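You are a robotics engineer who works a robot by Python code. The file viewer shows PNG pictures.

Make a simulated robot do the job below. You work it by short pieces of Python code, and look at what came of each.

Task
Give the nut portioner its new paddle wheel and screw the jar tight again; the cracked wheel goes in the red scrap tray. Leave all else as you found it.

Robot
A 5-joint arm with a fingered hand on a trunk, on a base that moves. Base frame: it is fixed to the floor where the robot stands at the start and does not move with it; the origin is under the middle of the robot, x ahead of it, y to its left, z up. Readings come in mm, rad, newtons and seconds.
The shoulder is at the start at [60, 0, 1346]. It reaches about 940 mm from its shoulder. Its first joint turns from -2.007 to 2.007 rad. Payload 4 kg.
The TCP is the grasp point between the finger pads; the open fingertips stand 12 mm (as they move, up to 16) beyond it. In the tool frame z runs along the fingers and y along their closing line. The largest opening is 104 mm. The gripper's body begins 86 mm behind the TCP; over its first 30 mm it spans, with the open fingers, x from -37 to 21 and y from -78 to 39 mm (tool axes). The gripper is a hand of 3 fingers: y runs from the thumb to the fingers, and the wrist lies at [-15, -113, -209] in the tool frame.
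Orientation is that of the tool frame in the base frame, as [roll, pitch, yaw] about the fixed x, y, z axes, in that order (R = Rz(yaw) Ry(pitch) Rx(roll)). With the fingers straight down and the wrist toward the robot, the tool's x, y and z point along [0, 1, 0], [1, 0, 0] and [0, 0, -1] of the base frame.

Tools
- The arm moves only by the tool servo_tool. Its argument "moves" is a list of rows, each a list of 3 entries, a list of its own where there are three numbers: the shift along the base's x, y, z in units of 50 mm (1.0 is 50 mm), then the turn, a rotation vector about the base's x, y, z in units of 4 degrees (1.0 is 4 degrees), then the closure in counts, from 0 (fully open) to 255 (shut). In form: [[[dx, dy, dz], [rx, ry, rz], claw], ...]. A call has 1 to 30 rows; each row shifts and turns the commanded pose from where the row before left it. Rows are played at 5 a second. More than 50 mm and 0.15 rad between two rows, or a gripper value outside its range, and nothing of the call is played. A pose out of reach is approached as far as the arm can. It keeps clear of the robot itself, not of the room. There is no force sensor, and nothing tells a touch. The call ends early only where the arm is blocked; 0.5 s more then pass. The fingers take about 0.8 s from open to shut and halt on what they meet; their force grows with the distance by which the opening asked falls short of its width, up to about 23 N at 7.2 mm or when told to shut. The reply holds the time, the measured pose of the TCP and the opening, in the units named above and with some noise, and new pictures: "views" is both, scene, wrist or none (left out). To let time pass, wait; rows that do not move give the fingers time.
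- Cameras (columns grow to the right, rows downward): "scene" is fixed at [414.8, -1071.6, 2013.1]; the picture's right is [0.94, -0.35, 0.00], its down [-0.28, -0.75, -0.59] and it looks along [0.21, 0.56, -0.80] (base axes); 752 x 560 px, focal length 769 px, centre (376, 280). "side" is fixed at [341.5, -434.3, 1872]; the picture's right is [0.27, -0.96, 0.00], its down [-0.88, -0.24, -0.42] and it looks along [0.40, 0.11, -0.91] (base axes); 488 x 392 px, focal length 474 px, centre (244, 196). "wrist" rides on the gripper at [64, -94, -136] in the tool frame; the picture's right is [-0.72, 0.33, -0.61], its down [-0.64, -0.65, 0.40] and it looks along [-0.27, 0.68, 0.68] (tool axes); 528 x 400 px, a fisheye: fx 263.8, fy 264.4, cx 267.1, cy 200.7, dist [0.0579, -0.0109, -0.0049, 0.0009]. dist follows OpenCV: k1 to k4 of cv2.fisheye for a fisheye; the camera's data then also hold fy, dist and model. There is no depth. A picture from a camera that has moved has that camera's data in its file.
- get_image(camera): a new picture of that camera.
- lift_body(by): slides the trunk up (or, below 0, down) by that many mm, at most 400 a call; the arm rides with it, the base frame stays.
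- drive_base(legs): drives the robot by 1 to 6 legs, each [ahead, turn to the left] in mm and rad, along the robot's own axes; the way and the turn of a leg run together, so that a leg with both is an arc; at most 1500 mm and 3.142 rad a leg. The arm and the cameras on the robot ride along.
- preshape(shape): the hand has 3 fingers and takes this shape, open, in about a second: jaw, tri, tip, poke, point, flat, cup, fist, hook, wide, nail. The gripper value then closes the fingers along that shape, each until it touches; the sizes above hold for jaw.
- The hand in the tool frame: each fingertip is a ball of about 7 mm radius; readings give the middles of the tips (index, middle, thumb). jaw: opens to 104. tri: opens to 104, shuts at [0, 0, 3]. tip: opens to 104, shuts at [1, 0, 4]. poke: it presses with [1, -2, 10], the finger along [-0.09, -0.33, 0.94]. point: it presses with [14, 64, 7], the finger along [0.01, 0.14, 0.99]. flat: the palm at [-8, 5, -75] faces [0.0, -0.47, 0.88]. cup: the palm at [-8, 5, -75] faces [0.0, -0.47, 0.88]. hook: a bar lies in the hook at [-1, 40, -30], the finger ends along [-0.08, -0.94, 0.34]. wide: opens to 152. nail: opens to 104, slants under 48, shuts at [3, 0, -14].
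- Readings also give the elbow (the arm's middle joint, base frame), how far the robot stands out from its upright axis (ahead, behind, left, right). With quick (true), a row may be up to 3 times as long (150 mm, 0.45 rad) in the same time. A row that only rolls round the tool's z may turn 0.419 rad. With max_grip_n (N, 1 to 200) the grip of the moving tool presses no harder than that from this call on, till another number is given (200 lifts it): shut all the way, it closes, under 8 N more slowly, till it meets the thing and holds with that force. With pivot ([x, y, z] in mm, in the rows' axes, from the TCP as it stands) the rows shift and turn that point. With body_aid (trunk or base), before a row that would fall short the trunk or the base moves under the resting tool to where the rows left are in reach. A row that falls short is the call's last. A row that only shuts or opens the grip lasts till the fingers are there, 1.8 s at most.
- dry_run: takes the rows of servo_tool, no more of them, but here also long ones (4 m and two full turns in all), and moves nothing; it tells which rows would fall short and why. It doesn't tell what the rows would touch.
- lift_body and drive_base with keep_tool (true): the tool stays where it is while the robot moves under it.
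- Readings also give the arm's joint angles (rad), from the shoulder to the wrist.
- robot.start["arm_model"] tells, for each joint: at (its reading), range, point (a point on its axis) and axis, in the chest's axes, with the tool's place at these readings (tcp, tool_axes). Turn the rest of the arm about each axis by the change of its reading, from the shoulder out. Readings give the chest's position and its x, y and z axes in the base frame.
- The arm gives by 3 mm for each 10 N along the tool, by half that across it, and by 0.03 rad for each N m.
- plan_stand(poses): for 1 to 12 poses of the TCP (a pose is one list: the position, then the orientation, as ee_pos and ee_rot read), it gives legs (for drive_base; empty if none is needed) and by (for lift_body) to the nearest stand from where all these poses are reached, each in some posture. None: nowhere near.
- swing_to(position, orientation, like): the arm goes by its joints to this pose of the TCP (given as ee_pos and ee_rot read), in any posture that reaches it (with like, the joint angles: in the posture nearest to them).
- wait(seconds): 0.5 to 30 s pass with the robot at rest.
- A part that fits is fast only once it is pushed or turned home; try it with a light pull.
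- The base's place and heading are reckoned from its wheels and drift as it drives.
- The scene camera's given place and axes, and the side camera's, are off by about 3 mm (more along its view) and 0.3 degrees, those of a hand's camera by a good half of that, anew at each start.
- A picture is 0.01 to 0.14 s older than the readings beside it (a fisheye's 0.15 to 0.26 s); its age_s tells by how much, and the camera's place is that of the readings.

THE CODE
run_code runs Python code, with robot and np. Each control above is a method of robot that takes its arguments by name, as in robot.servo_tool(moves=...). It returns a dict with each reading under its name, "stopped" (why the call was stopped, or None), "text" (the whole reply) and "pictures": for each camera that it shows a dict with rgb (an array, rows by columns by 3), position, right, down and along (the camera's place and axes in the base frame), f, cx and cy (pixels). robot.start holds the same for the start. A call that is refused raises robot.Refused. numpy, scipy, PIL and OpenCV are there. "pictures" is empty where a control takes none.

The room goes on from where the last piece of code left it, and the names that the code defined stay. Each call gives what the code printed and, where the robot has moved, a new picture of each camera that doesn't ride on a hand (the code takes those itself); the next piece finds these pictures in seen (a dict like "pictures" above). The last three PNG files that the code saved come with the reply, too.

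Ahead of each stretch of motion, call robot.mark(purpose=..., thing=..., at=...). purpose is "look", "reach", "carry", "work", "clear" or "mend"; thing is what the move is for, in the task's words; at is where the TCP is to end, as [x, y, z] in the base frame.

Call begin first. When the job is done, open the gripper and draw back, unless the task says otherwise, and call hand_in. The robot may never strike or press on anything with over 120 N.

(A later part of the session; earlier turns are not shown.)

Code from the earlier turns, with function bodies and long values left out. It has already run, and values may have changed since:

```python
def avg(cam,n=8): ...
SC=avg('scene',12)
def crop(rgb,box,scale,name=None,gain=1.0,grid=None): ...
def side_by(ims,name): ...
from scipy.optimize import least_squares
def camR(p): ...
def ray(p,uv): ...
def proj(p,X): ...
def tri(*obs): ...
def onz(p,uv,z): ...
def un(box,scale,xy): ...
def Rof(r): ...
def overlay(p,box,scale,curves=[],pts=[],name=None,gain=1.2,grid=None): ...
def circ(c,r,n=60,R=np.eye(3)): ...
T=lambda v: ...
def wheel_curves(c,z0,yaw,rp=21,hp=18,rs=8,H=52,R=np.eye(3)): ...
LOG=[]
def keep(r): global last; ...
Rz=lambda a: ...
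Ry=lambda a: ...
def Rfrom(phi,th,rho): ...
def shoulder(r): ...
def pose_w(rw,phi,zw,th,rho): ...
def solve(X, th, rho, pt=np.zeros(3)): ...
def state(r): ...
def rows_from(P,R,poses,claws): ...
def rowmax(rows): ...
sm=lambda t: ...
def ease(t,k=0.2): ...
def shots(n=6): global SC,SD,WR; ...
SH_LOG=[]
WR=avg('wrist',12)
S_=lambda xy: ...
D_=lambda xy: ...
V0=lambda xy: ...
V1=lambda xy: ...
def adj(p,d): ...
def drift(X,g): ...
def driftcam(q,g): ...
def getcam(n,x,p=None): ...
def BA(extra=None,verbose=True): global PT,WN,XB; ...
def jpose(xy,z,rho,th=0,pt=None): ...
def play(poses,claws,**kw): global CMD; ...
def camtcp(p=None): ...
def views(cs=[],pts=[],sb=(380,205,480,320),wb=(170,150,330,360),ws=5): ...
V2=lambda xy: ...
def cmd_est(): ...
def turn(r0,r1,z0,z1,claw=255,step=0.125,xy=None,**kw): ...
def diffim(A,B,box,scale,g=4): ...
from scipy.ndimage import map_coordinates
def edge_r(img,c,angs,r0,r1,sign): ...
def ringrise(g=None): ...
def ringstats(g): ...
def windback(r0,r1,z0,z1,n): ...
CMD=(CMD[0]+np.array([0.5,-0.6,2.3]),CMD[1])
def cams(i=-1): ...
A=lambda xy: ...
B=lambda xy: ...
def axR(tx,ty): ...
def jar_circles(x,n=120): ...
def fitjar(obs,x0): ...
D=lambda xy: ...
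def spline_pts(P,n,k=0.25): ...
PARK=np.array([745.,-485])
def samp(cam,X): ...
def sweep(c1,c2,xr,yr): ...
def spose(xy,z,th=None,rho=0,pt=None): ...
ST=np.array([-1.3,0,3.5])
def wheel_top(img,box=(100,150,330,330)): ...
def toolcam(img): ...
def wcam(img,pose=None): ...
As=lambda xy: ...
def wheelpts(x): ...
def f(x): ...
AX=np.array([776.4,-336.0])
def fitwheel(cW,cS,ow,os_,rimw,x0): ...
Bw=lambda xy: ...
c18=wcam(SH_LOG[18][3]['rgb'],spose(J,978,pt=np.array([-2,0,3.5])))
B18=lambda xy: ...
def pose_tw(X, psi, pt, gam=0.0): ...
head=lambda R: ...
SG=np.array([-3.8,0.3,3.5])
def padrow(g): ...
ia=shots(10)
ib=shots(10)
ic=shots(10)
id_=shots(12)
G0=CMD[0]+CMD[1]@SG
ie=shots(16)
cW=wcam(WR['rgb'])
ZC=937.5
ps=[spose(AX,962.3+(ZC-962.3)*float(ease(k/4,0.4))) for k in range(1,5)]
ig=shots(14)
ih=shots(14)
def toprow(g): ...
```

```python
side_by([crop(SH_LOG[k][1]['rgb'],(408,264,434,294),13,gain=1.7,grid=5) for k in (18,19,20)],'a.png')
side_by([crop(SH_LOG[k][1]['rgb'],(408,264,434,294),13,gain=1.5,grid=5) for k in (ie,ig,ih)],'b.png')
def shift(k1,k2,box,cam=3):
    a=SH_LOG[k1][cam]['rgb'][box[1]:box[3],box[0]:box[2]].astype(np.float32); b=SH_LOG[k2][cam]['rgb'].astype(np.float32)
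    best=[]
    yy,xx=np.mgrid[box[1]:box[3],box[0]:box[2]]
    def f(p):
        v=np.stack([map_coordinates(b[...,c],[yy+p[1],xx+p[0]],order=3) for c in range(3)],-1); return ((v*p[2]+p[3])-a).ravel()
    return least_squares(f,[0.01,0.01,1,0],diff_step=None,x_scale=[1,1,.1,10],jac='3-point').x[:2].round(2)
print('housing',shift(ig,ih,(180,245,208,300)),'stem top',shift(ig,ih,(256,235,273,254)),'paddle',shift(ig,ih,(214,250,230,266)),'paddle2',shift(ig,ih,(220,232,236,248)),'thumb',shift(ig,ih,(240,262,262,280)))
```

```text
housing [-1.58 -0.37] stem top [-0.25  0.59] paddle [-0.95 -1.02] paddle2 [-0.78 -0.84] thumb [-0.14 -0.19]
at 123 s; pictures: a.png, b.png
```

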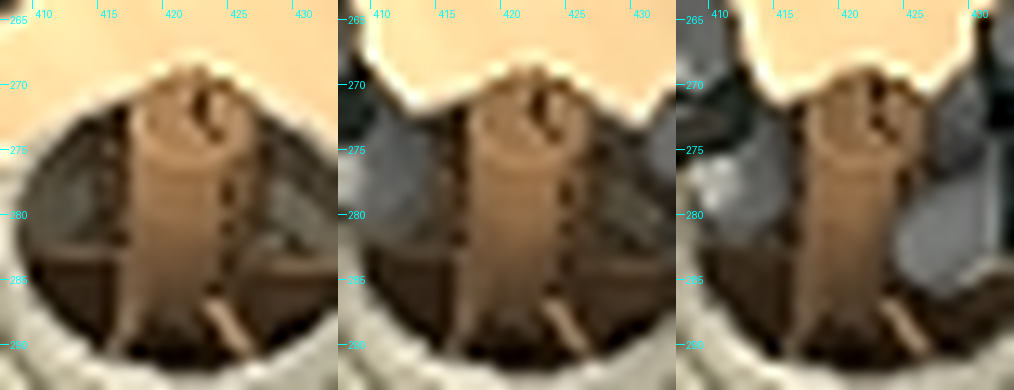

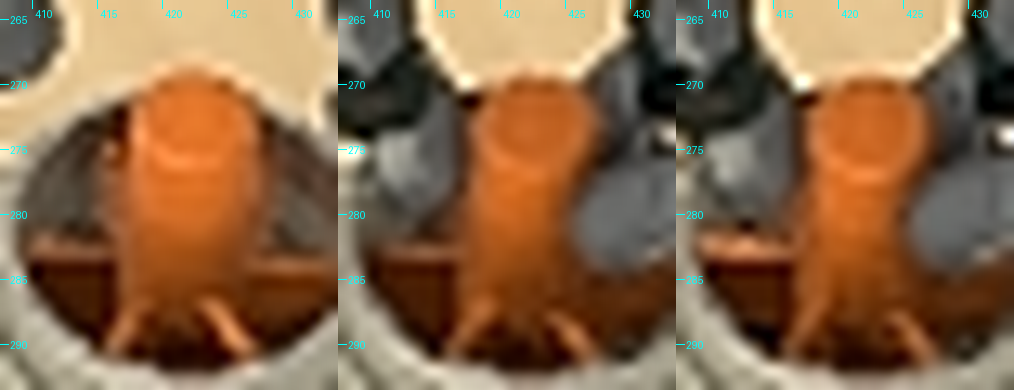

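```python
r=play([spose(AX,ZC+3.2),spose(AX,ZC+4.5)],235)
ii=shots(14)
print('housing',shift(ih,ii,(180,245,208,300)),'stem top',shift(ih,ii,(256,235,273,254)),'paddle',shift(ih,ii,(214,250,230,266)),'paddle2',shift(ih,ii,(220,232,236,248)))
side_by([crop(SH_LOG[k][3]['rgb'],(200,215,290,300),6,gain=1.5) for k in (ih,ii)],'b.png')
side_by([crop(SH_LOG[k][1]['rgb'],(408,264,434,294),13,gain=1.5,grid=5) for k in (ig,ih,ii)],'a.png')
```

```text
t 124.1 stopped None pos [775.9, -334.9, 945.3] err [-0.9 -0.1 -0.2] [ 0.0017 -0.0012 -0.0004] grip 10.6 [[6.1, 11.8, 4.1], [-10.9, 12.8, 3.8], [0.5, -12.9, 3.3]] q [-0.639, 1.075, 0.0, 1.721, 0.0, -0.298, 0.002]
housing [-1.92 -0.51] stem top [ 0.03 -0.16] paddle [-0.61 -0.65] paddle2 [-0.09 -0.57]
at 124 s; pictures: scene, side, b.png, a.png
```

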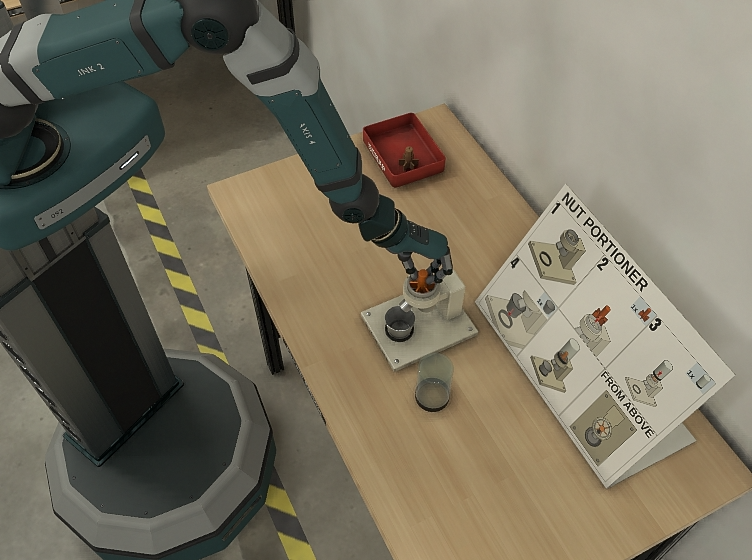

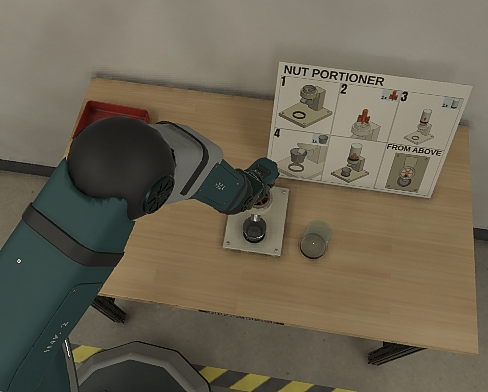

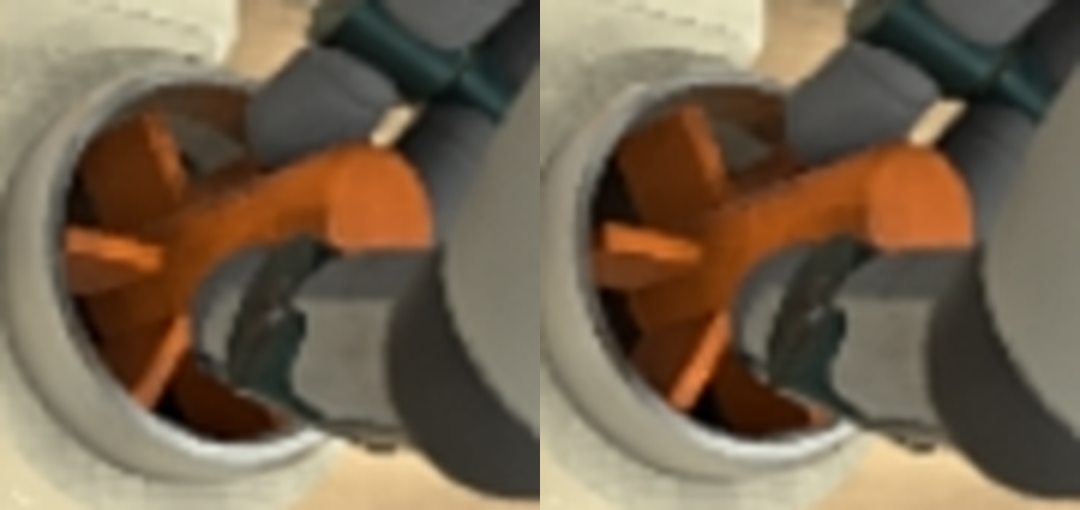

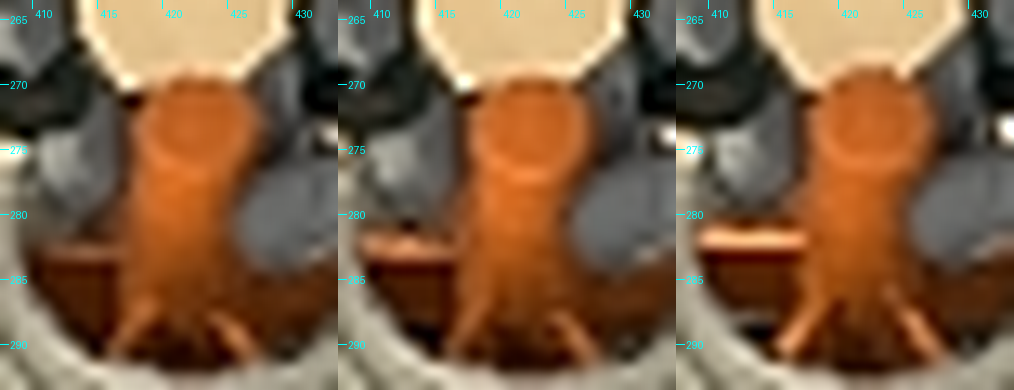

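```python
AX2=AX+np.array([0.2,1.0])
ps=[spose(AX+(AX2-AX)*u,z) for z,u in [(945,0.5),(950,1),(956,1),(960,1)]]
robot.mark(purpose='work',thing='lift the new wheel clear to press it home again',at=ps[-1][0].round().tolist())
r=play(ps,235)
i=shots(14); print(camtcp(WR)[0]-CMD[0])
crop(WR['rgb'],(175,205,305,320),8,'b.png',gain=1.5,grid=10)
crop(SC['rgb'],(390,225,460,310),11,'a.png',gain=1.4,grid=10)
```

```text
t 125.2 stopped None pos [775.3, -332.1, 962.8] err [-1.7  1.7 -0.7] [ 0.0036 -0.0019 -0.0021] grip 11.0 [[5.5, 11.0, 4.3], [-10.7, 11.5, 3.2], [0.5, -12.9, 3.3]] q [-0.641, 1.023, 0.0, 1.754, 0.0, -0.281, 0.003]
[-1.94571447  1.15783089 -1.02008563]
at 125 s; pictures: scene, side, b.png, a.png
```

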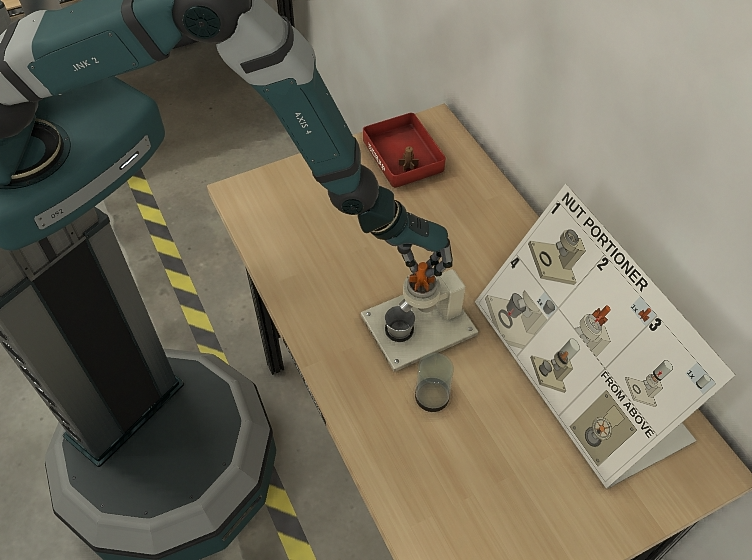

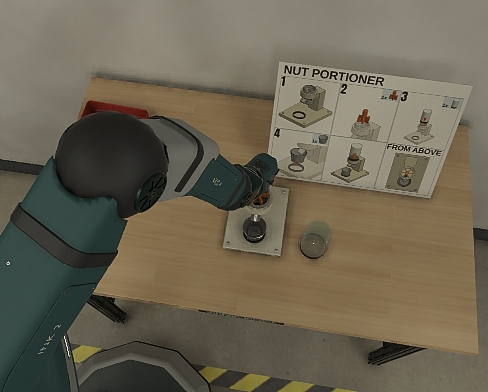

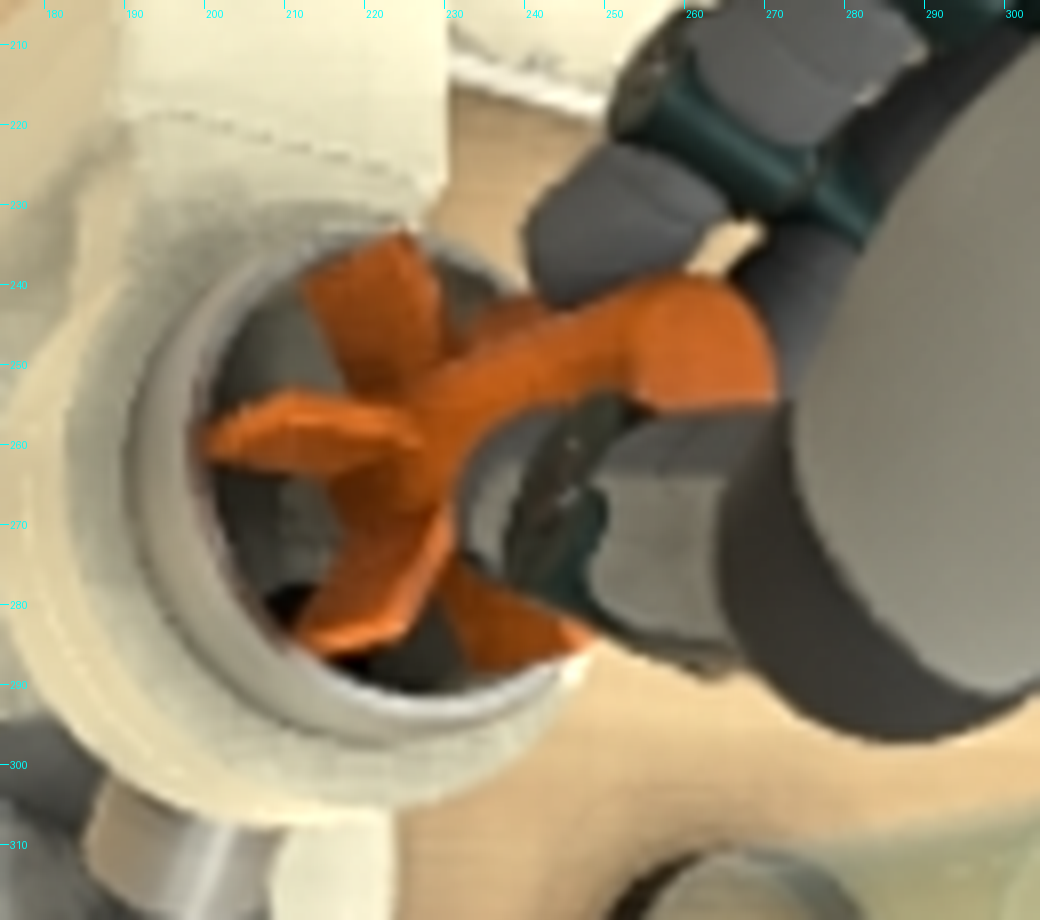

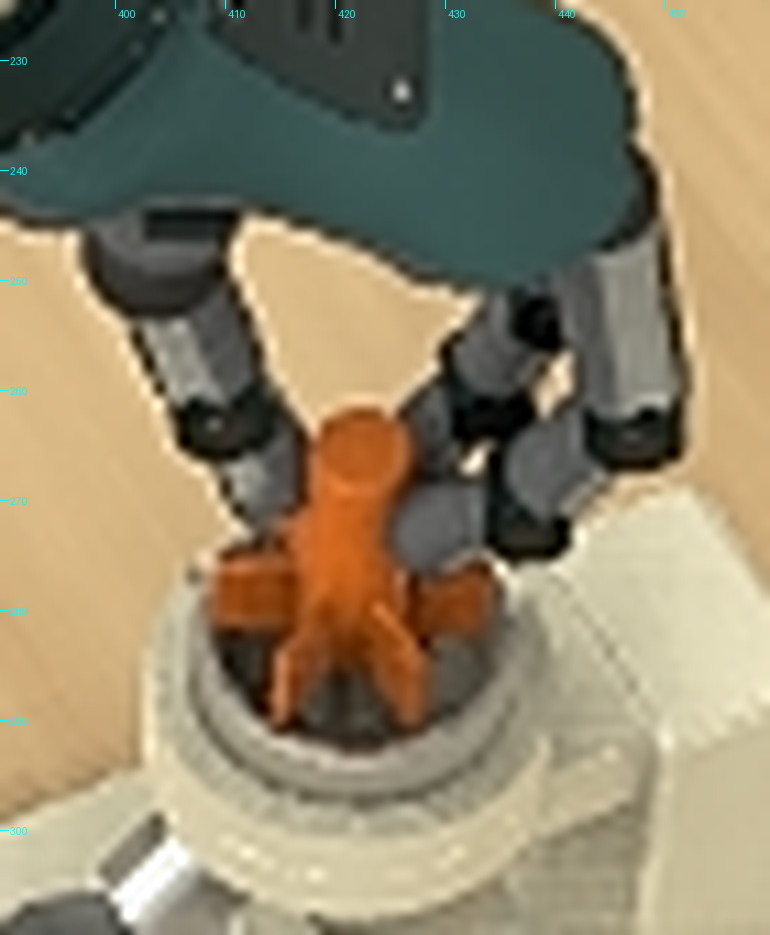

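```python
cS,cD,_=cams(); cW=wcam(WR['rgb'])
x=fitwheel(cW,cS,[Bw(p) for p in [(703,362),(300,283),(403,234),(203,446),(295,400),(303,645),(398,636),(592,642)]],[As(p) for p in [(362,452),(212,565),(214,628),(282,665),(282,728),(415,665),(415,728),(495,570),(492,632)]],[Bw(p) for p in [(212,400),(235,315),(290,265),(215,500),(250,590),(330,665),(420,692),(480,687)]],[776,-336,920,0.0,0,np.radians(-21)])
```

```text
[ 775.67 -335.12  918.93    0.04   -0.02   -0.35   21.64   17.74   49.3
   -1.31    0.11   -0.63] [  2.5  -1.2 -20.1] top [ 774.6 -337.3  968.2]
[-0.  -0.1  0.9 -0.2 -0.5 -0.   0.5 -0.1  0.1  0.9 -0.2  0.3 -0.  -1.6
 -0.3 -0.2 -0.2  0.2  0.2  0.1 -0.3 -0.   0.1  0.1 -0.3 -0.1  0.6  0.2
  0.   0.  -0.7 -0.1 -1.  -0.1  0.7  0.5  0.2  0.5  0.1  0.1  0.3  0.1
  0.   0.5  0.1 -0.9  0.1 -0.4]
at 125 s; pictures: none, as the robot has not moved
```

```python
ps=[spose(AX2+np.array(d),960-dz) for d,dz in [((0.8,-0.7),1.5),((0.9,-0.7),4.5),((1.1,-0.3),8),((1.4,0.4),12),((1.5,0.8),16),((1.5,0.8),19.5),((1.5,0.8),22),((1.5,0.8),23.5)]]
robot.mark(purpose='work',thing='press the new wheel home',at=ps[-1][0].round().tolist())
r=play(ps,235)
ij=shots(14); print(camtcp(WR)[0]-CMD[0]); print(padrow(SC['rgb']),toprow(SC['rgb']))
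crop(WR['rgb'],(175,205,305,320),8,'b.png',gain=1.5,grid=10)
side_by([crop(SH_LOG[k][1]['rgb'],(408,264,434,294),13,gain=1.5,grid=5) for k in (18,ie,ij)],'a.png')
```

```text
t 127.1 stopped None pos [778.4, -332.8, 940.3] err [-0.1  0.2  0.3] [ 0.0036 -0.0019 -0.0023] grip 11.1 [[5.5, 11.0, 4.3], [-10.9, 10.9, 2.4], [-0.6, -12.7, 2.3]] q [-0.644, 1.087, 0.0, 1.71, 0.0, -0.302, 0.005]
[0.5574791  1.6791441  0.04566002]
[11. 22. 39. 81. 88. 52. 47. 41. 35.] [ 56.  56.  61.  72.  86.  96. 100.]
at 127 s; pictures: scene, side, b.png, a.png
```

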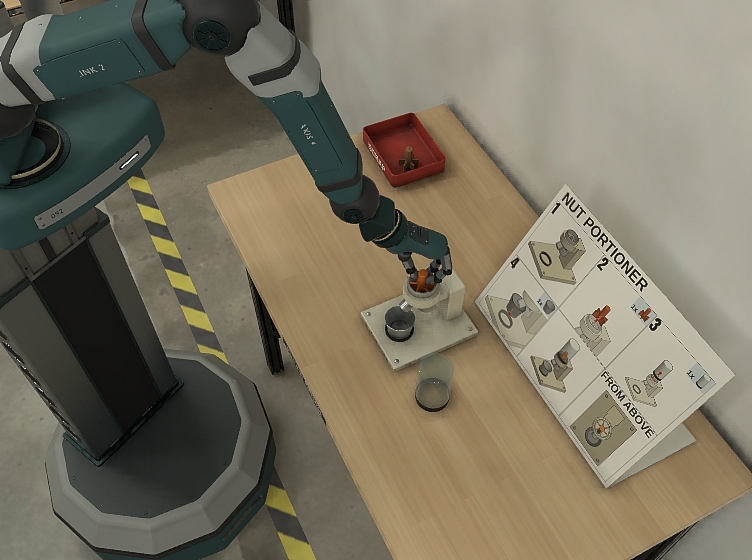

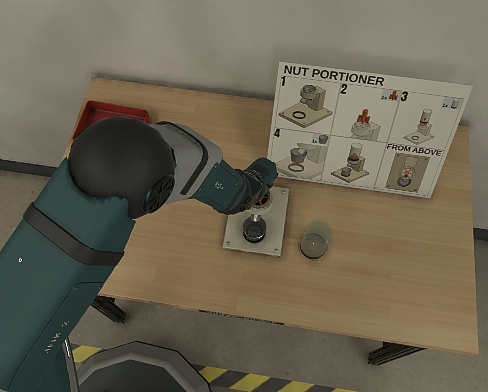

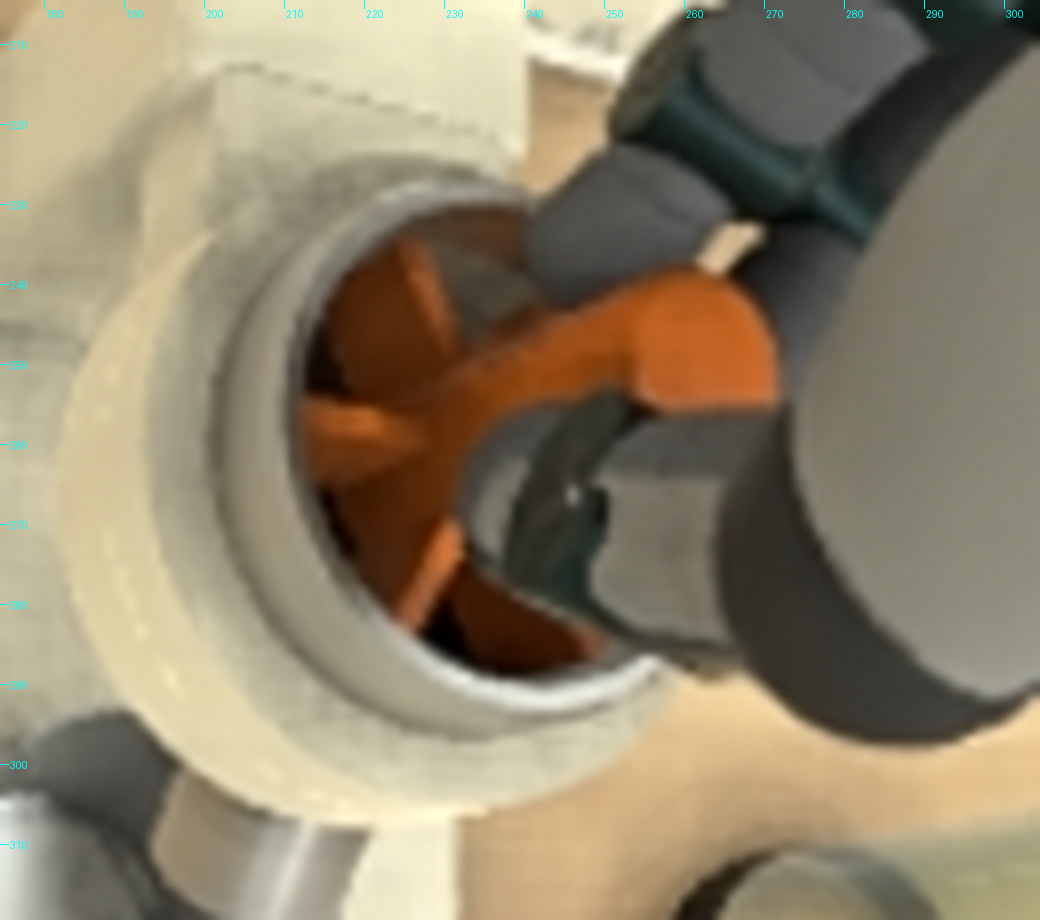

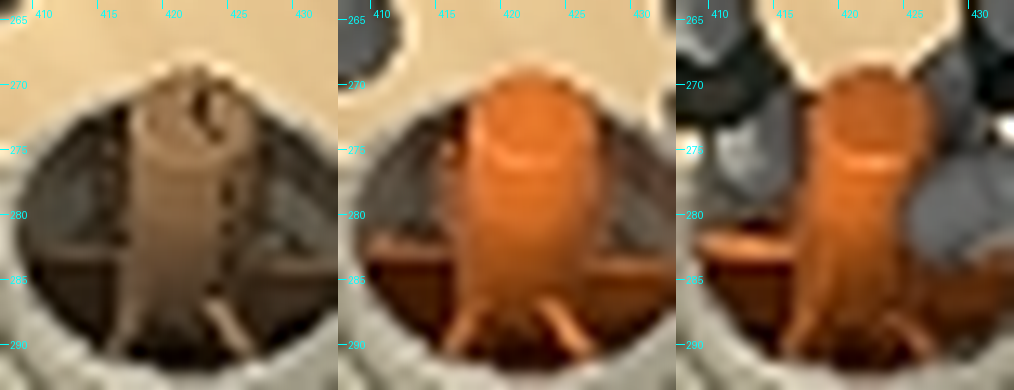

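```python
XY=AX2+np.array([1.5,0.8])
r=play([spose(XY,934.5),spose(XY,932.8)],235)
ik=shots(8); print(padrow(SC['rgb']),toprow(SC['rgb']))
r=play([spose(XY,934.5),spose(XY,936),spose(XY,936)],[235,235,185])
print(cmd_est()-CMD[0])
TP=np.array([0,-36.5,2.6])   # thumb tip at count 110
def thumbpose(z,u=1): return spose(XY*(1-u)+AX*u,z,pt=ST*(1-u)+TP*u)
ps=[thumbpose(z,u) for z,u in [(939,0),(948,0),(958,0.05),(963,0.35),(964,0.75),(962,1),(960.5,1)]]
robot.mark(purpose='work',thing='press the new wheel home with the thumb',at=thumbpose(945)[0].round().tolist())
r=play(ps,[175,160,135,110,110,110,110])
il=shots(12); print(camtcp(WR)[0]-CMD[0],padrow(SC['rgb']),toprow(SC['rgb']))
views([(circ([*AX,947.7],8),(0,255,255))],sb=(390,220,480,310),wb=(170,230,290,350),ws=8)
```

```text
t 127.8 stopped None pos [777.9, -332.8, 940.3] err [-0.6  0.2  4. ] [ 0.0045 -0.0022 -0.0043] grip 11.6 [[5.5, 11.0, 4.3], [-10.9, 10.9, 2.4], [-0.6, -12.7, 2.3]] q [-0.644, 1.093, 0.0, 1.707, 0.0, -0.304, 0.005]
[ 9. 13. 19. 31. 42. 44. 43. 39. 34.] [ 56.  57.  61.  72.  87.  97. 101.]
t 129.2 stopped None pos [778.0, -332.7, 940.7] err [-0.5  0.3  1.2] [ 0.0056  0.0008 -0.0023] grip 29.1 [[5.9, 21.3, 4.0], [-12.2, 22.0, 4.0], [0.2, -22.5, 3.1]] q [-0.644, 1.089, 0.0, 1.709, 0.0, -0.302, 0.005]
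[-0.05997982 -0.06615031  0.13333333]
t 130.9 stopped None pos [810.8, -349.3, 963.5] err [ 0.1 -0.9  0.4] [-0.0004  0.0018  0.0008] grip 56.5 [[6.0, 35.4, 3.5], [-11.3, 35.9, 3.8], [0.4, -37.2, 3.3]] q [-0.637, 1.08, 0.0, 1.599, 0.0, -0.182, -0.002]
[ 0.08692692 -1.46539284 -0.48876932] [18. 19. 23. 37. 51. 46. 45. 40. 34.] [ 4.  4.  5.  6.  5.  7. 23.]
at 131 s; pictures: scene, side, a.png, b.png
```

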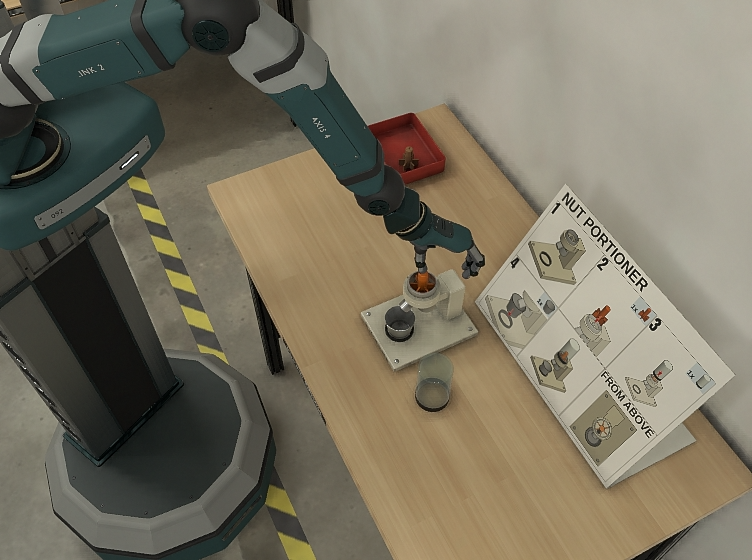

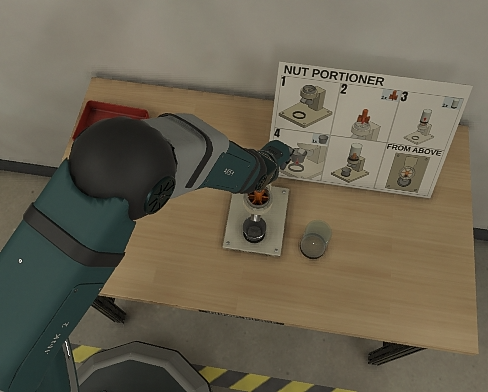

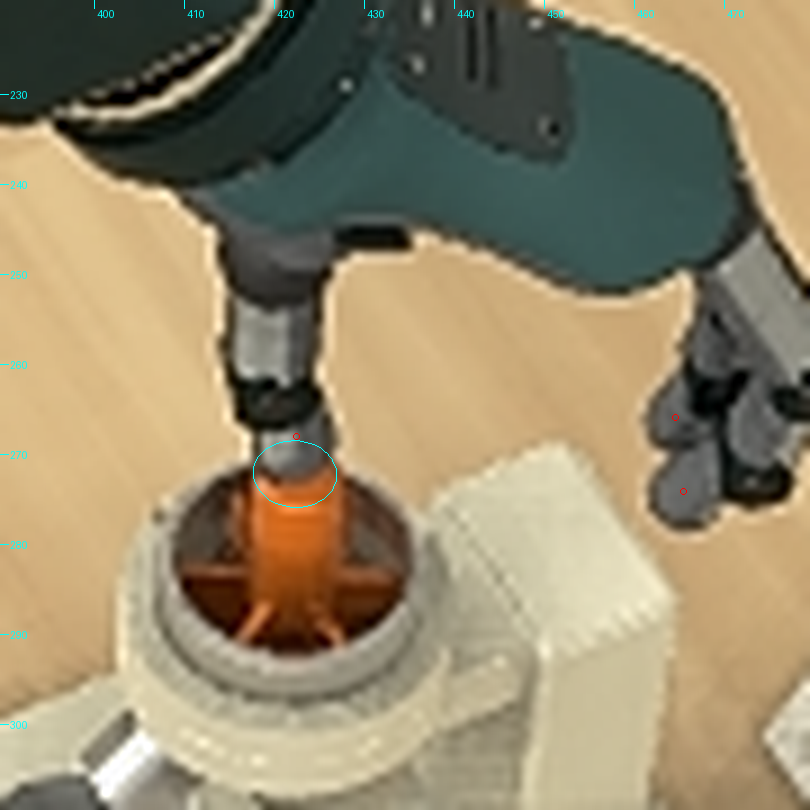

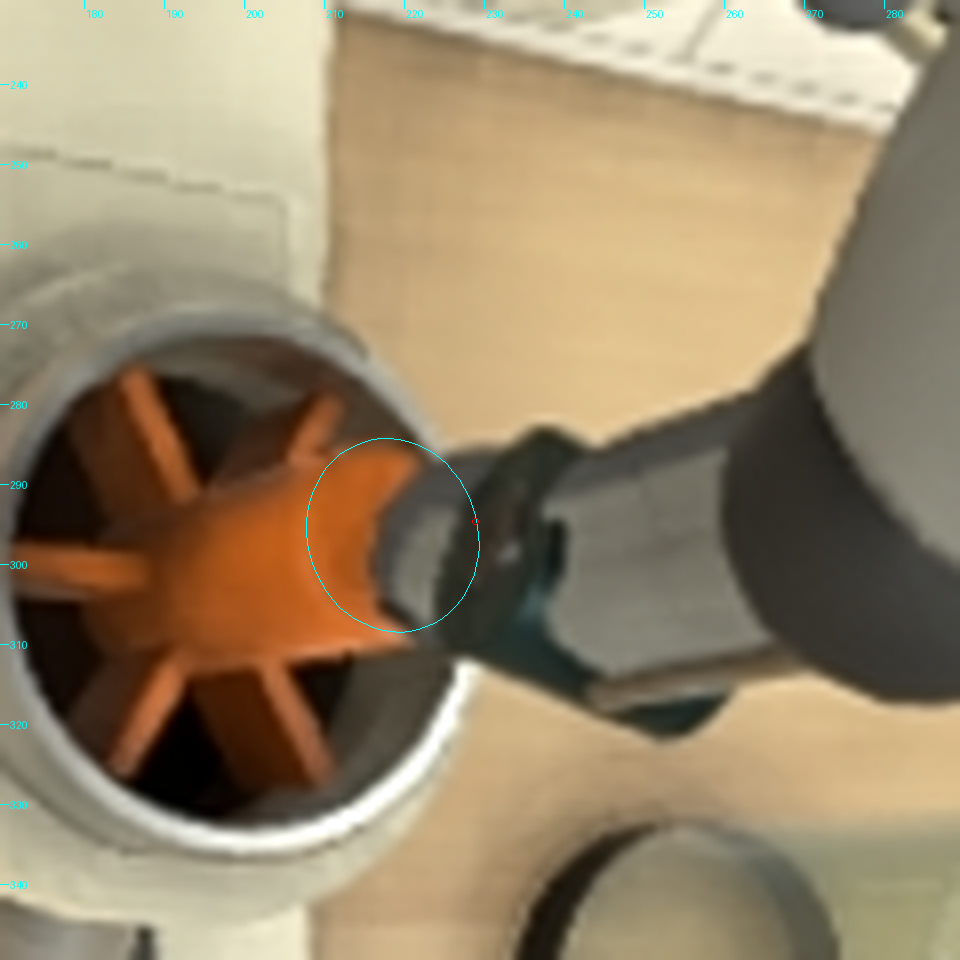

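```python
ps=[thumbpose(z) for z in (957,954,951,948,945.5,944.5,944.5)]
r=play(ps,110)
im_=shots(12); print(camtcp(WR)[0]-CMD[0],padrow(SC['rgb']))
side_by([crop(SH_LOG[k][3]['rgb'],(170,255,270,345),6,gain=1.4) for k in (il,im_)],'b.png')
side_by([crop(SH_LOG[k][1]['rgb'],(405,250,437,296),14,gain=1.5,grid=5) for k in (il,im_)],'a.png')
```

```text
t 132.6 stopped None pos [812.5, -348.5, 958.5] err [ 1.8 -0.1 11.4] [ 0.0072  0.0172 -0.0002] grip 60.0 [[6.0, 35.4, 3.5], [-11.3, 35.9, 3.8], [-1.2, -38.5, 3.5]] q [-0.637, 1.101, 0.0, 1.564, 0.0, -0.148, 0.002]
[ 2.3409694  -1.0236971  11.03132263] [18. 18. 23. 37. 51. 46. 45. 40. 34.]
at 133 s; pictures: scene, side, b.png, a.png
```

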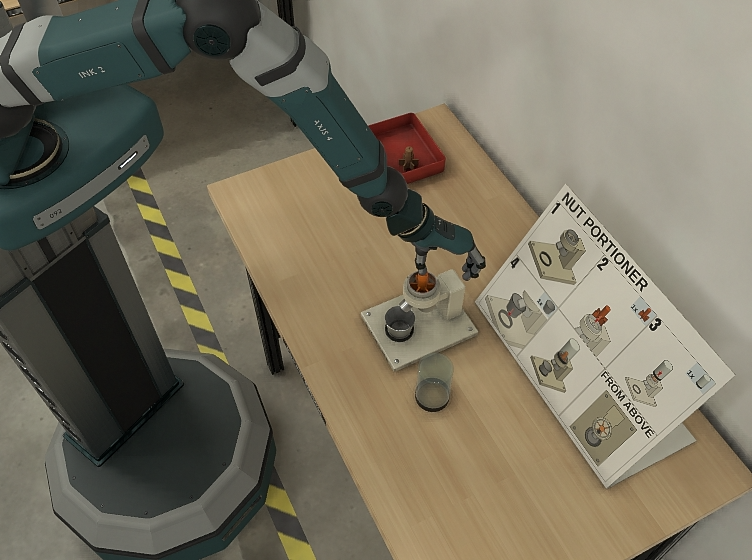

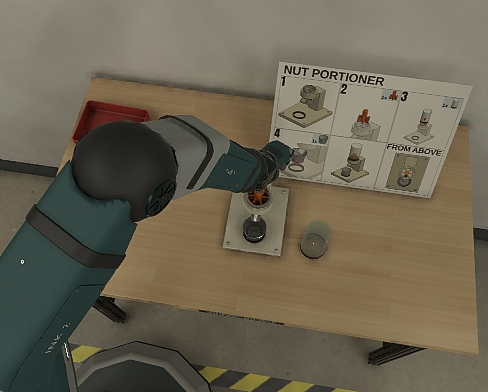

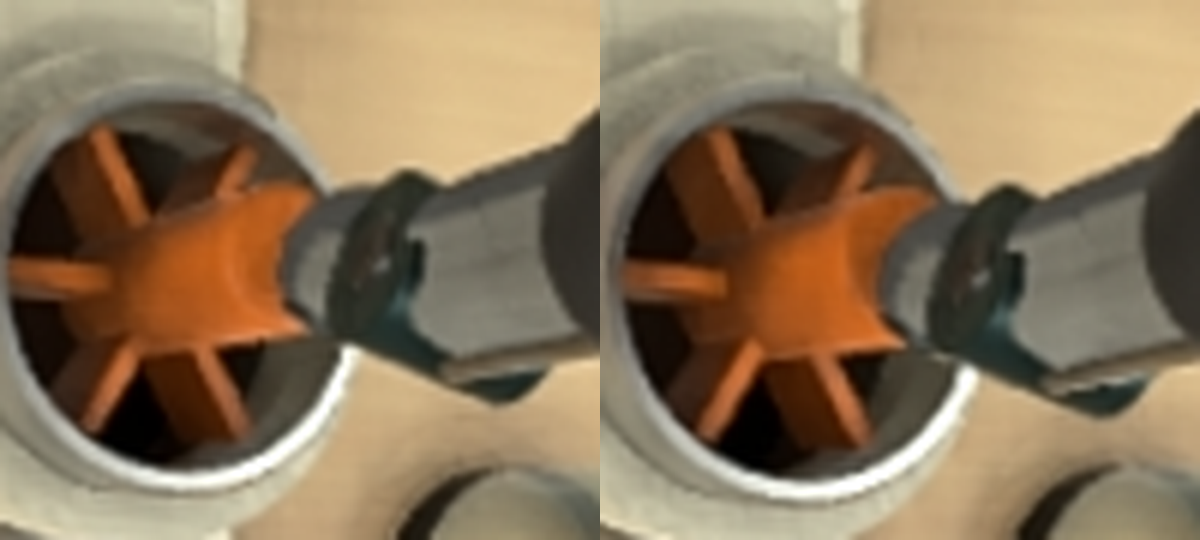

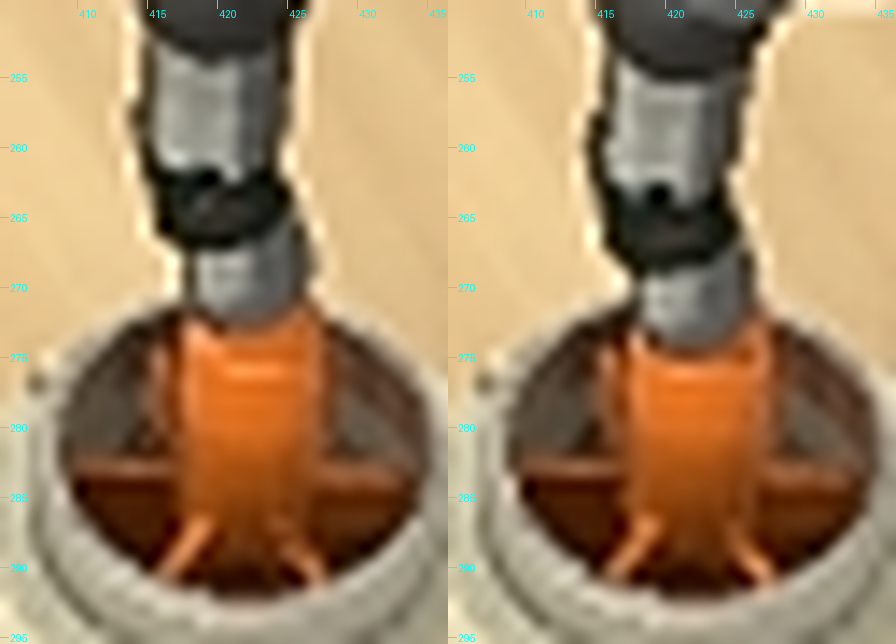

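```python
XY=AX+np.array([1.3,1.4])
ps=[thumbpose(z,u) for z,u in [(950,1),(957,1),(963,0.85),(964,0.45),(960,0.1),(951,0),(942,0),(937.5,0)]]
robot.mark(purpose='work',thing='check the new wheel with a light pull',at=ps[-1][0].round().tolist())
r=play(ps[:2],110)
d=cmd_est()-CMD[0]; print(d)
if np.linalg.norm(d)>1.2: CMD=(CMD[0]+d,CMD[1])
r=play(ps[2:]+[ps[-1]],[110,125,145,160,175,190,235],max_grip_n=8)
ig=shots(14)
r=play([spose(XY,938.5),spose(XY,939.3)],235)
ih=shots(14)
for k in (ig,ih):
    g=SH_LOG[k][1]['rgb']; print(k,padrow(g),toprow(g))
print('housing',shift(ig,ih,(180,245,208,300)),'stem top',shift(ig,ih,(256,235,273,254)),'paddle',shift(ig,ih,(214,250,230,266)),'paddle2',shift(ig,ih,(220,232,236,248)))
side_by([crop(SH_LOG[k][3]['rgb'],(200,215,290,300),6,gain=1.5) for k in (ig,ih)],'b.png')
side_by([crop(SH_LOG[k][1]['rgb'],(408,264,434,294),13,gain=1.5,grid=5) for k in (im_,ig,ih)],'a.png')
```

```text
t 133.5 stopped None pos [810.4, -347.9, 959.6] err [-0.3  0.5  0. ] [0.0016 0.0043 0.0008] grip 57.7 [[6.0, 35.4, 3.5], [-11.3, 35.9, 3.8], [1.5, -35.3, 2.2]] q [-0.637, 1.087, 0.0, 1.593, 0.0, -0.18, -0.002]
[-0.0031881   0.02175445 -0.5       ]
t 136.3 stopped None pos [777.4, -333.2, 940.4] err [-0.7  0.2 -0.6] [ 0.0004 -0.0018 -0.0044] grip 13.2 [[5.8, 11.6, 4.4], [-11.1, 13.3, 2.7], [-0.3, -13.5, 3.5]] q [-0.642, 1.089, 0.0, 1.709, 0.0, -0.302, 0.003]
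t 137.0 stopped None pos [778.9, -333.2, 941.3] err [ 0.8  0.2 -1.5] [ 0.0004 -0.0018 -0.0024] grip 10.9 [[5.6, 10.5, 3.9], [-11.1, 13.3, 2.7], [-0.3, -13.5, 3.5]] q [-0.642, 1.084, 0.0, 1.712, 0.0, -0.3, 0.003]
53 [ 7. 19. 40. 83. 89. 53. 49. 42. 36.] [ 56.  57.  60.  71.  88. 101. 107.]
54 [ 9. 24. 48. 88. 86. 52. 49. 43. 37.] [ 56.  56.  61.  72.  86.  96. 100.]
housing [-0.15  0.5 ] stem top [0.25 0.29] paddle [-0.55  0.53] paddle2 [-0.12  0.76]
at 137 s; pictures: scene, side, b.png, a.png
```

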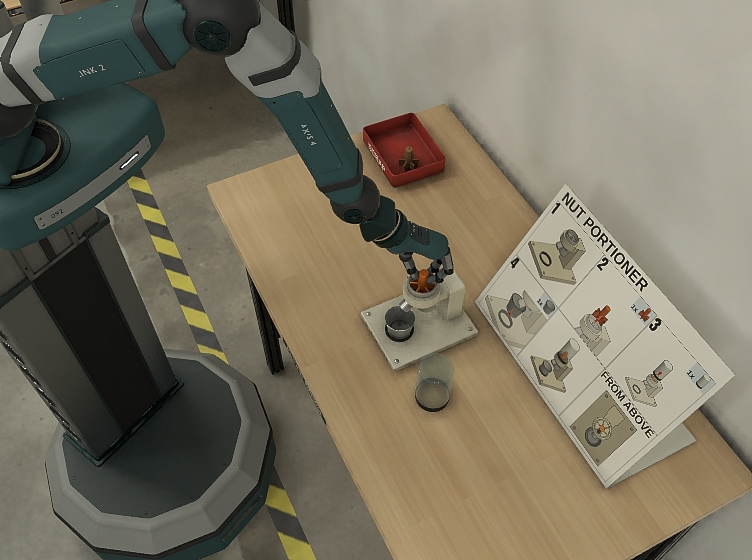

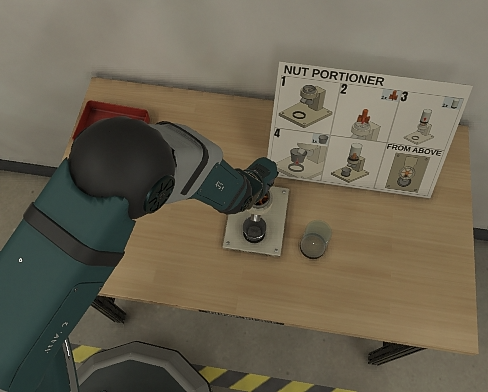

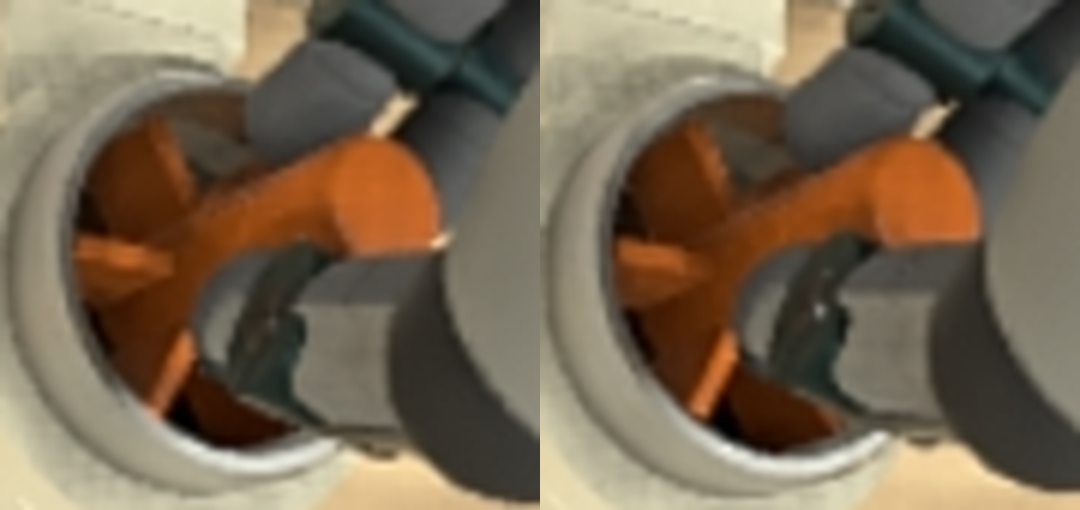

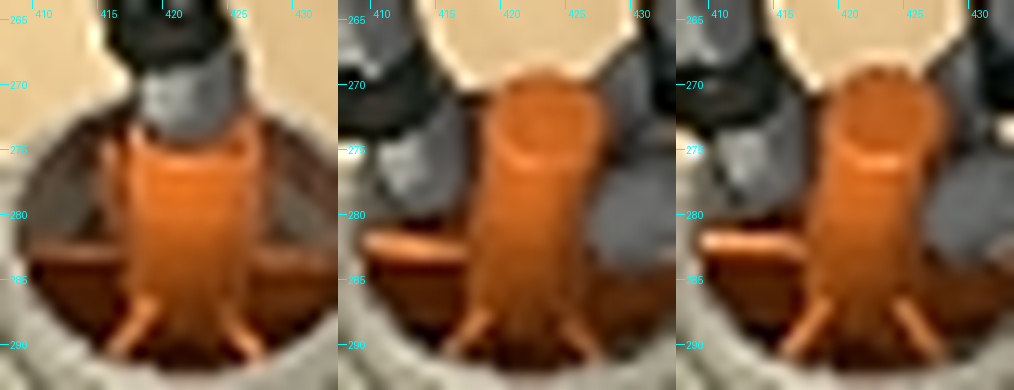

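```python
for a,b in [(45,46),(46,47),(ig,ih)]:
    print(a,b,'hand(scene)',shift(a,b,(400,228,440,252),1),'wrist body(side)',shift(a,b,(205,175,240,205),2),'wheel top(scene)',shift(a,b,(418,267,428,278),1),'paddle(scene)',shift(a,b,(410,281,417,287),1),'low paddles',shift(a,b,(414,286,429,290),1))
    print('   wrist cam: housing',shift(a,b,(180,245,208,300)),'rim',shift(a,b,(215,285,250,300)),'board',shift(a,b,(225,172,262,200)),'plate',shift(a,b,(120,200,175,300)))
```

```text
45 46 hand(scene) [-0.04 -0.12] wrist body(side) [0.26 0.01] wheel top(scene) [-0.27  0.03] paddle(scene) [-0.35 -0.15] low paddles [-0.09 -0.29]
   wrist cam: housing [-1.58 -0.37] rim [-1.79 -0.44] board [-1.04 -0.25] plate [-0.99 -0.35]
46 47 hand(scene) [ 0.31 -0.44] wrist body(side) [-0.13 -0.38] wheel top(scene) [ 0.09 -0.49] paddle(scene) [-0.16 -0.64] low paddles [ 0.18 -0.6 ]
   wrist cam: housing [-1.92 -0.51] rim [-2.58 -0.34] board [-1.36  0.29] plate [-0.86  0.04]
53 54 hand(scene) [-0.4  -0.73] wrist body(side) [-0.07 -0.59] wheel top(scene) [-0.2  -0.27] paddle(scene) [-0.14 -0.36] low paddles [ 0.08 -0.55]
   wrist cam: housing [-0.15  0.5 ] rim [-0.31  0.57] board [-0.21  0.51] plate [0.07 0.51]
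at 137 s; pictures: none, as the robot has not moved
```

```python
XY2=AX+np.array([0.3,1.2])
robot.mark(purpose='work',thing='seat the new wheel',at=spose(XY2,934)[0].round().tolist())
r=play([spose(XY2,937.2),spose(XY2,935),spose(XY2,933.8),spose(XY2,936),spose(XY2,936.6)],235)
k0=shots(8); print('seated',padrow(SC['rgb']))
robot.mark(purpose='clear',thing='new paddle wheel',at=[777,-335,975])
r=play([CMD],180)
k1=shots(8); print('released',padrow(SC['rgb']),'before the pull',padrow(SH_LOG[il][1]['rgb']))
d=cmd_est()-CMD[0]; print(d)
side_by([crop(SH_LOG[k][1]['rgb'],(408,264,434,294),11,gain=1.5,grid=5) for k in (18,il,k0,k1)],'a.png')
cS,cD,_=cams()
x2=np.r_[PARK+[1,0],781,0,0]; cs=[(c,(255,0,0)) for c in jar_circles(x2).values()]
side_by([overlay(cS,(405,345,465,420),10,cs,grid=10),overlay(cD,(292,212,337,265),13,cs,gain=1.6,grid=10)],'b.png')
```

```text
t 138.2 stopped None pos [777.8, -333.2, 939.7] err [ 0.7  0.4 -0.4] [ 0.0004 -0.0018 -0.0015] grip 10.7 [[5.6, 10.5, 3.9], [-10.9, 12.1, 3.0], [-0.3, -13.5, 3.5]] q [-0.641, 1.089, 0.0, 1.712, 0.0, -0.305, 0.002]
seated [ 6.  9. 15. 27. 40. 46. 44. 40. 35.]
t 139.4 stopped None pos [776.9, -335.5, 940.1] err [-0.2 -1.9  0. ] [ 0.0004 -0.0018 -0.0035] grip 30.2 [[6.1, 23.3, 3.6], [-11.3, 22.8, 4.4], [-0.3, -23.4, 3.3]] q [-0.641, 1.089, 0.0, 1.712, 0.0, -0.305, 0.002]
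released [13. 15. 21. 35. 49. 48. 45. 40. 34.] before the pull [18. 19. 23. 37. 51. 46. 45. 40. 34.]
[ 0.01490202 -0.03156251  0.2       ]
at 139 s; pictures: scene, side, a.png, b.png
```

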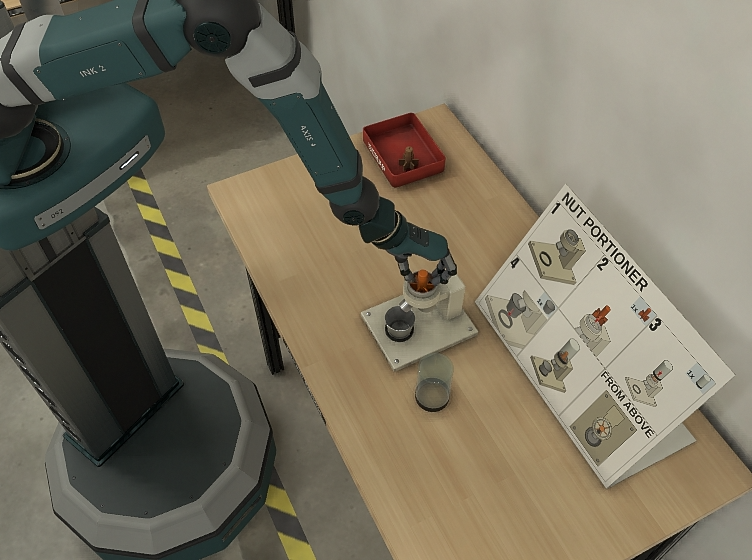

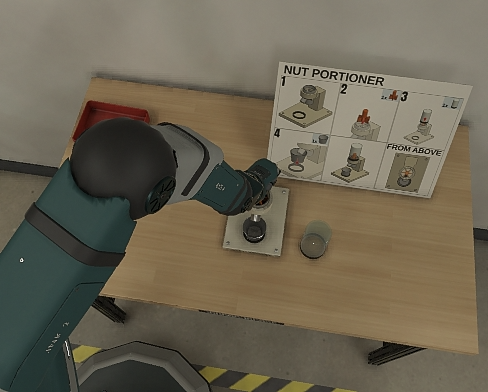

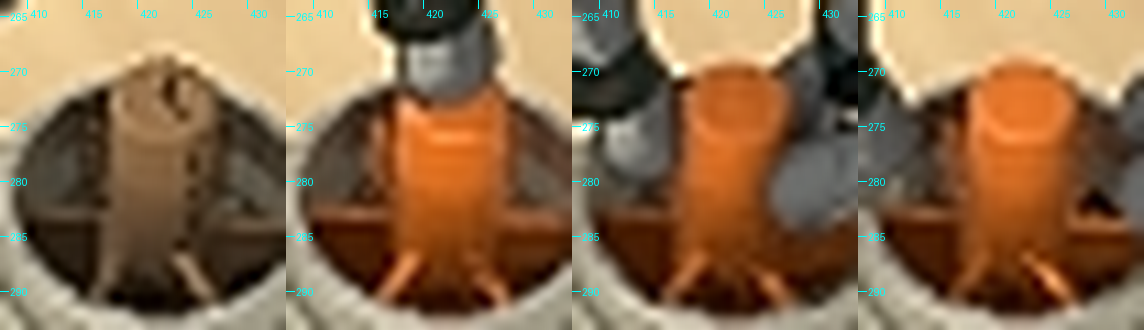

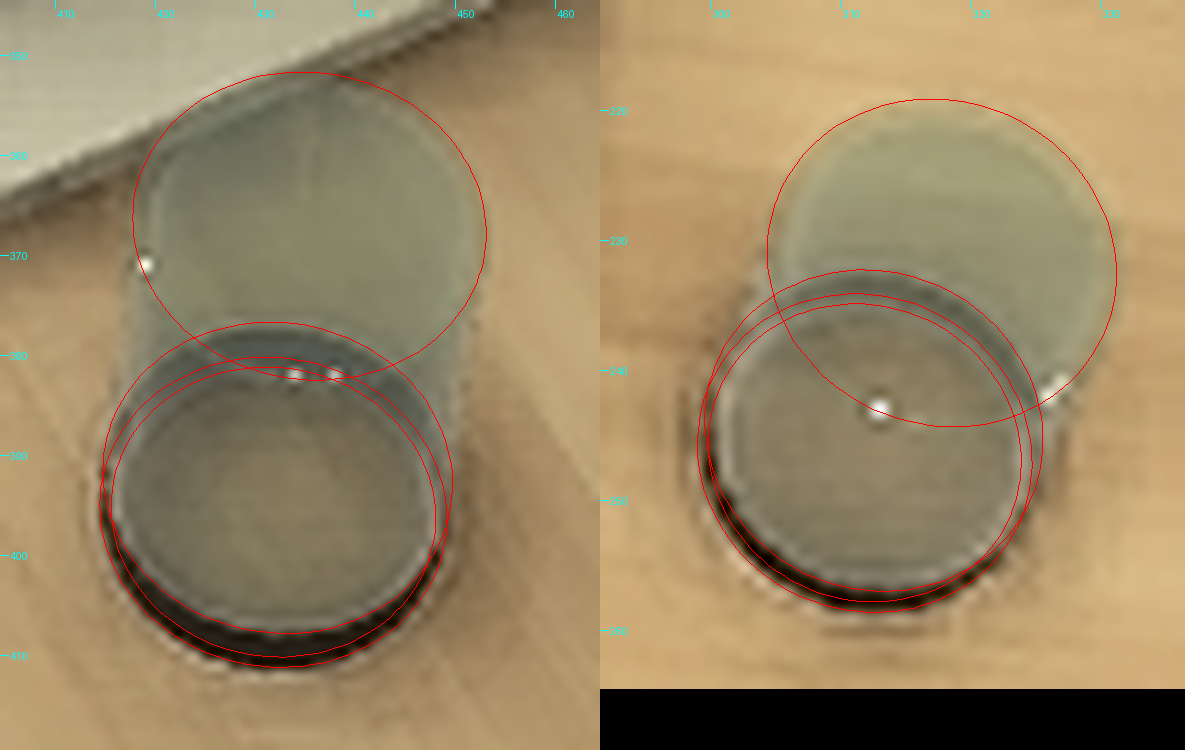

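```python
JP=np.array([746.0,-485.3]); SJ=np.array([-1.5,0,3.5])
way=[[*XY2,936.6],[*XY2,957],[772,-365,972],[755,-445,950],[746.5,-483,915],[*JP,899]]
ps=[spose(w[:2],w[2],pt=SJ) for w in spline_pts(way,12,0.3)]
robot.mark(purpose='reach',thing='jar',at=spose(JP,871,pt=SJ)[0].round().tolist())
r=play(ps,[175,170,165,150,120,90,60,35,20,15,15,15])
i=shots(10); print(camtcp(WR)[0]-CMD[0])
cW=wcam(WR['rgb']); x2=np.r_[JP,781,0,0]; cs=[(c,(255,0,0)) for c in jar_circles(x2).values()]
overlay(cW,(140,190,310,340),6,cs,name='b.png',gain=1.3,grid=10)
overlay(cams()[0],(385,310,485,425),8,cs,name='a.png',gain=1.3,grid=10)
```

```text
t 142.1 stopped None pos [747.1, -485.1, 903.1] err [ 0.3 -1.   0.6] [-0.0009 -0.0013  0.0002] grip 94.9 [[6.4, 55.9, 3.0], [-10.9, 55.6, 4.0], [0.6, -56.2, 3.3]] q [-0.396, 1.237, 0.0, 1.497, 0.0, -0.239, 0.0]
[-0.32214466 -0.55785112  0.11143963]
at 142 s; pictures: scene, side, b.png, a.png
```

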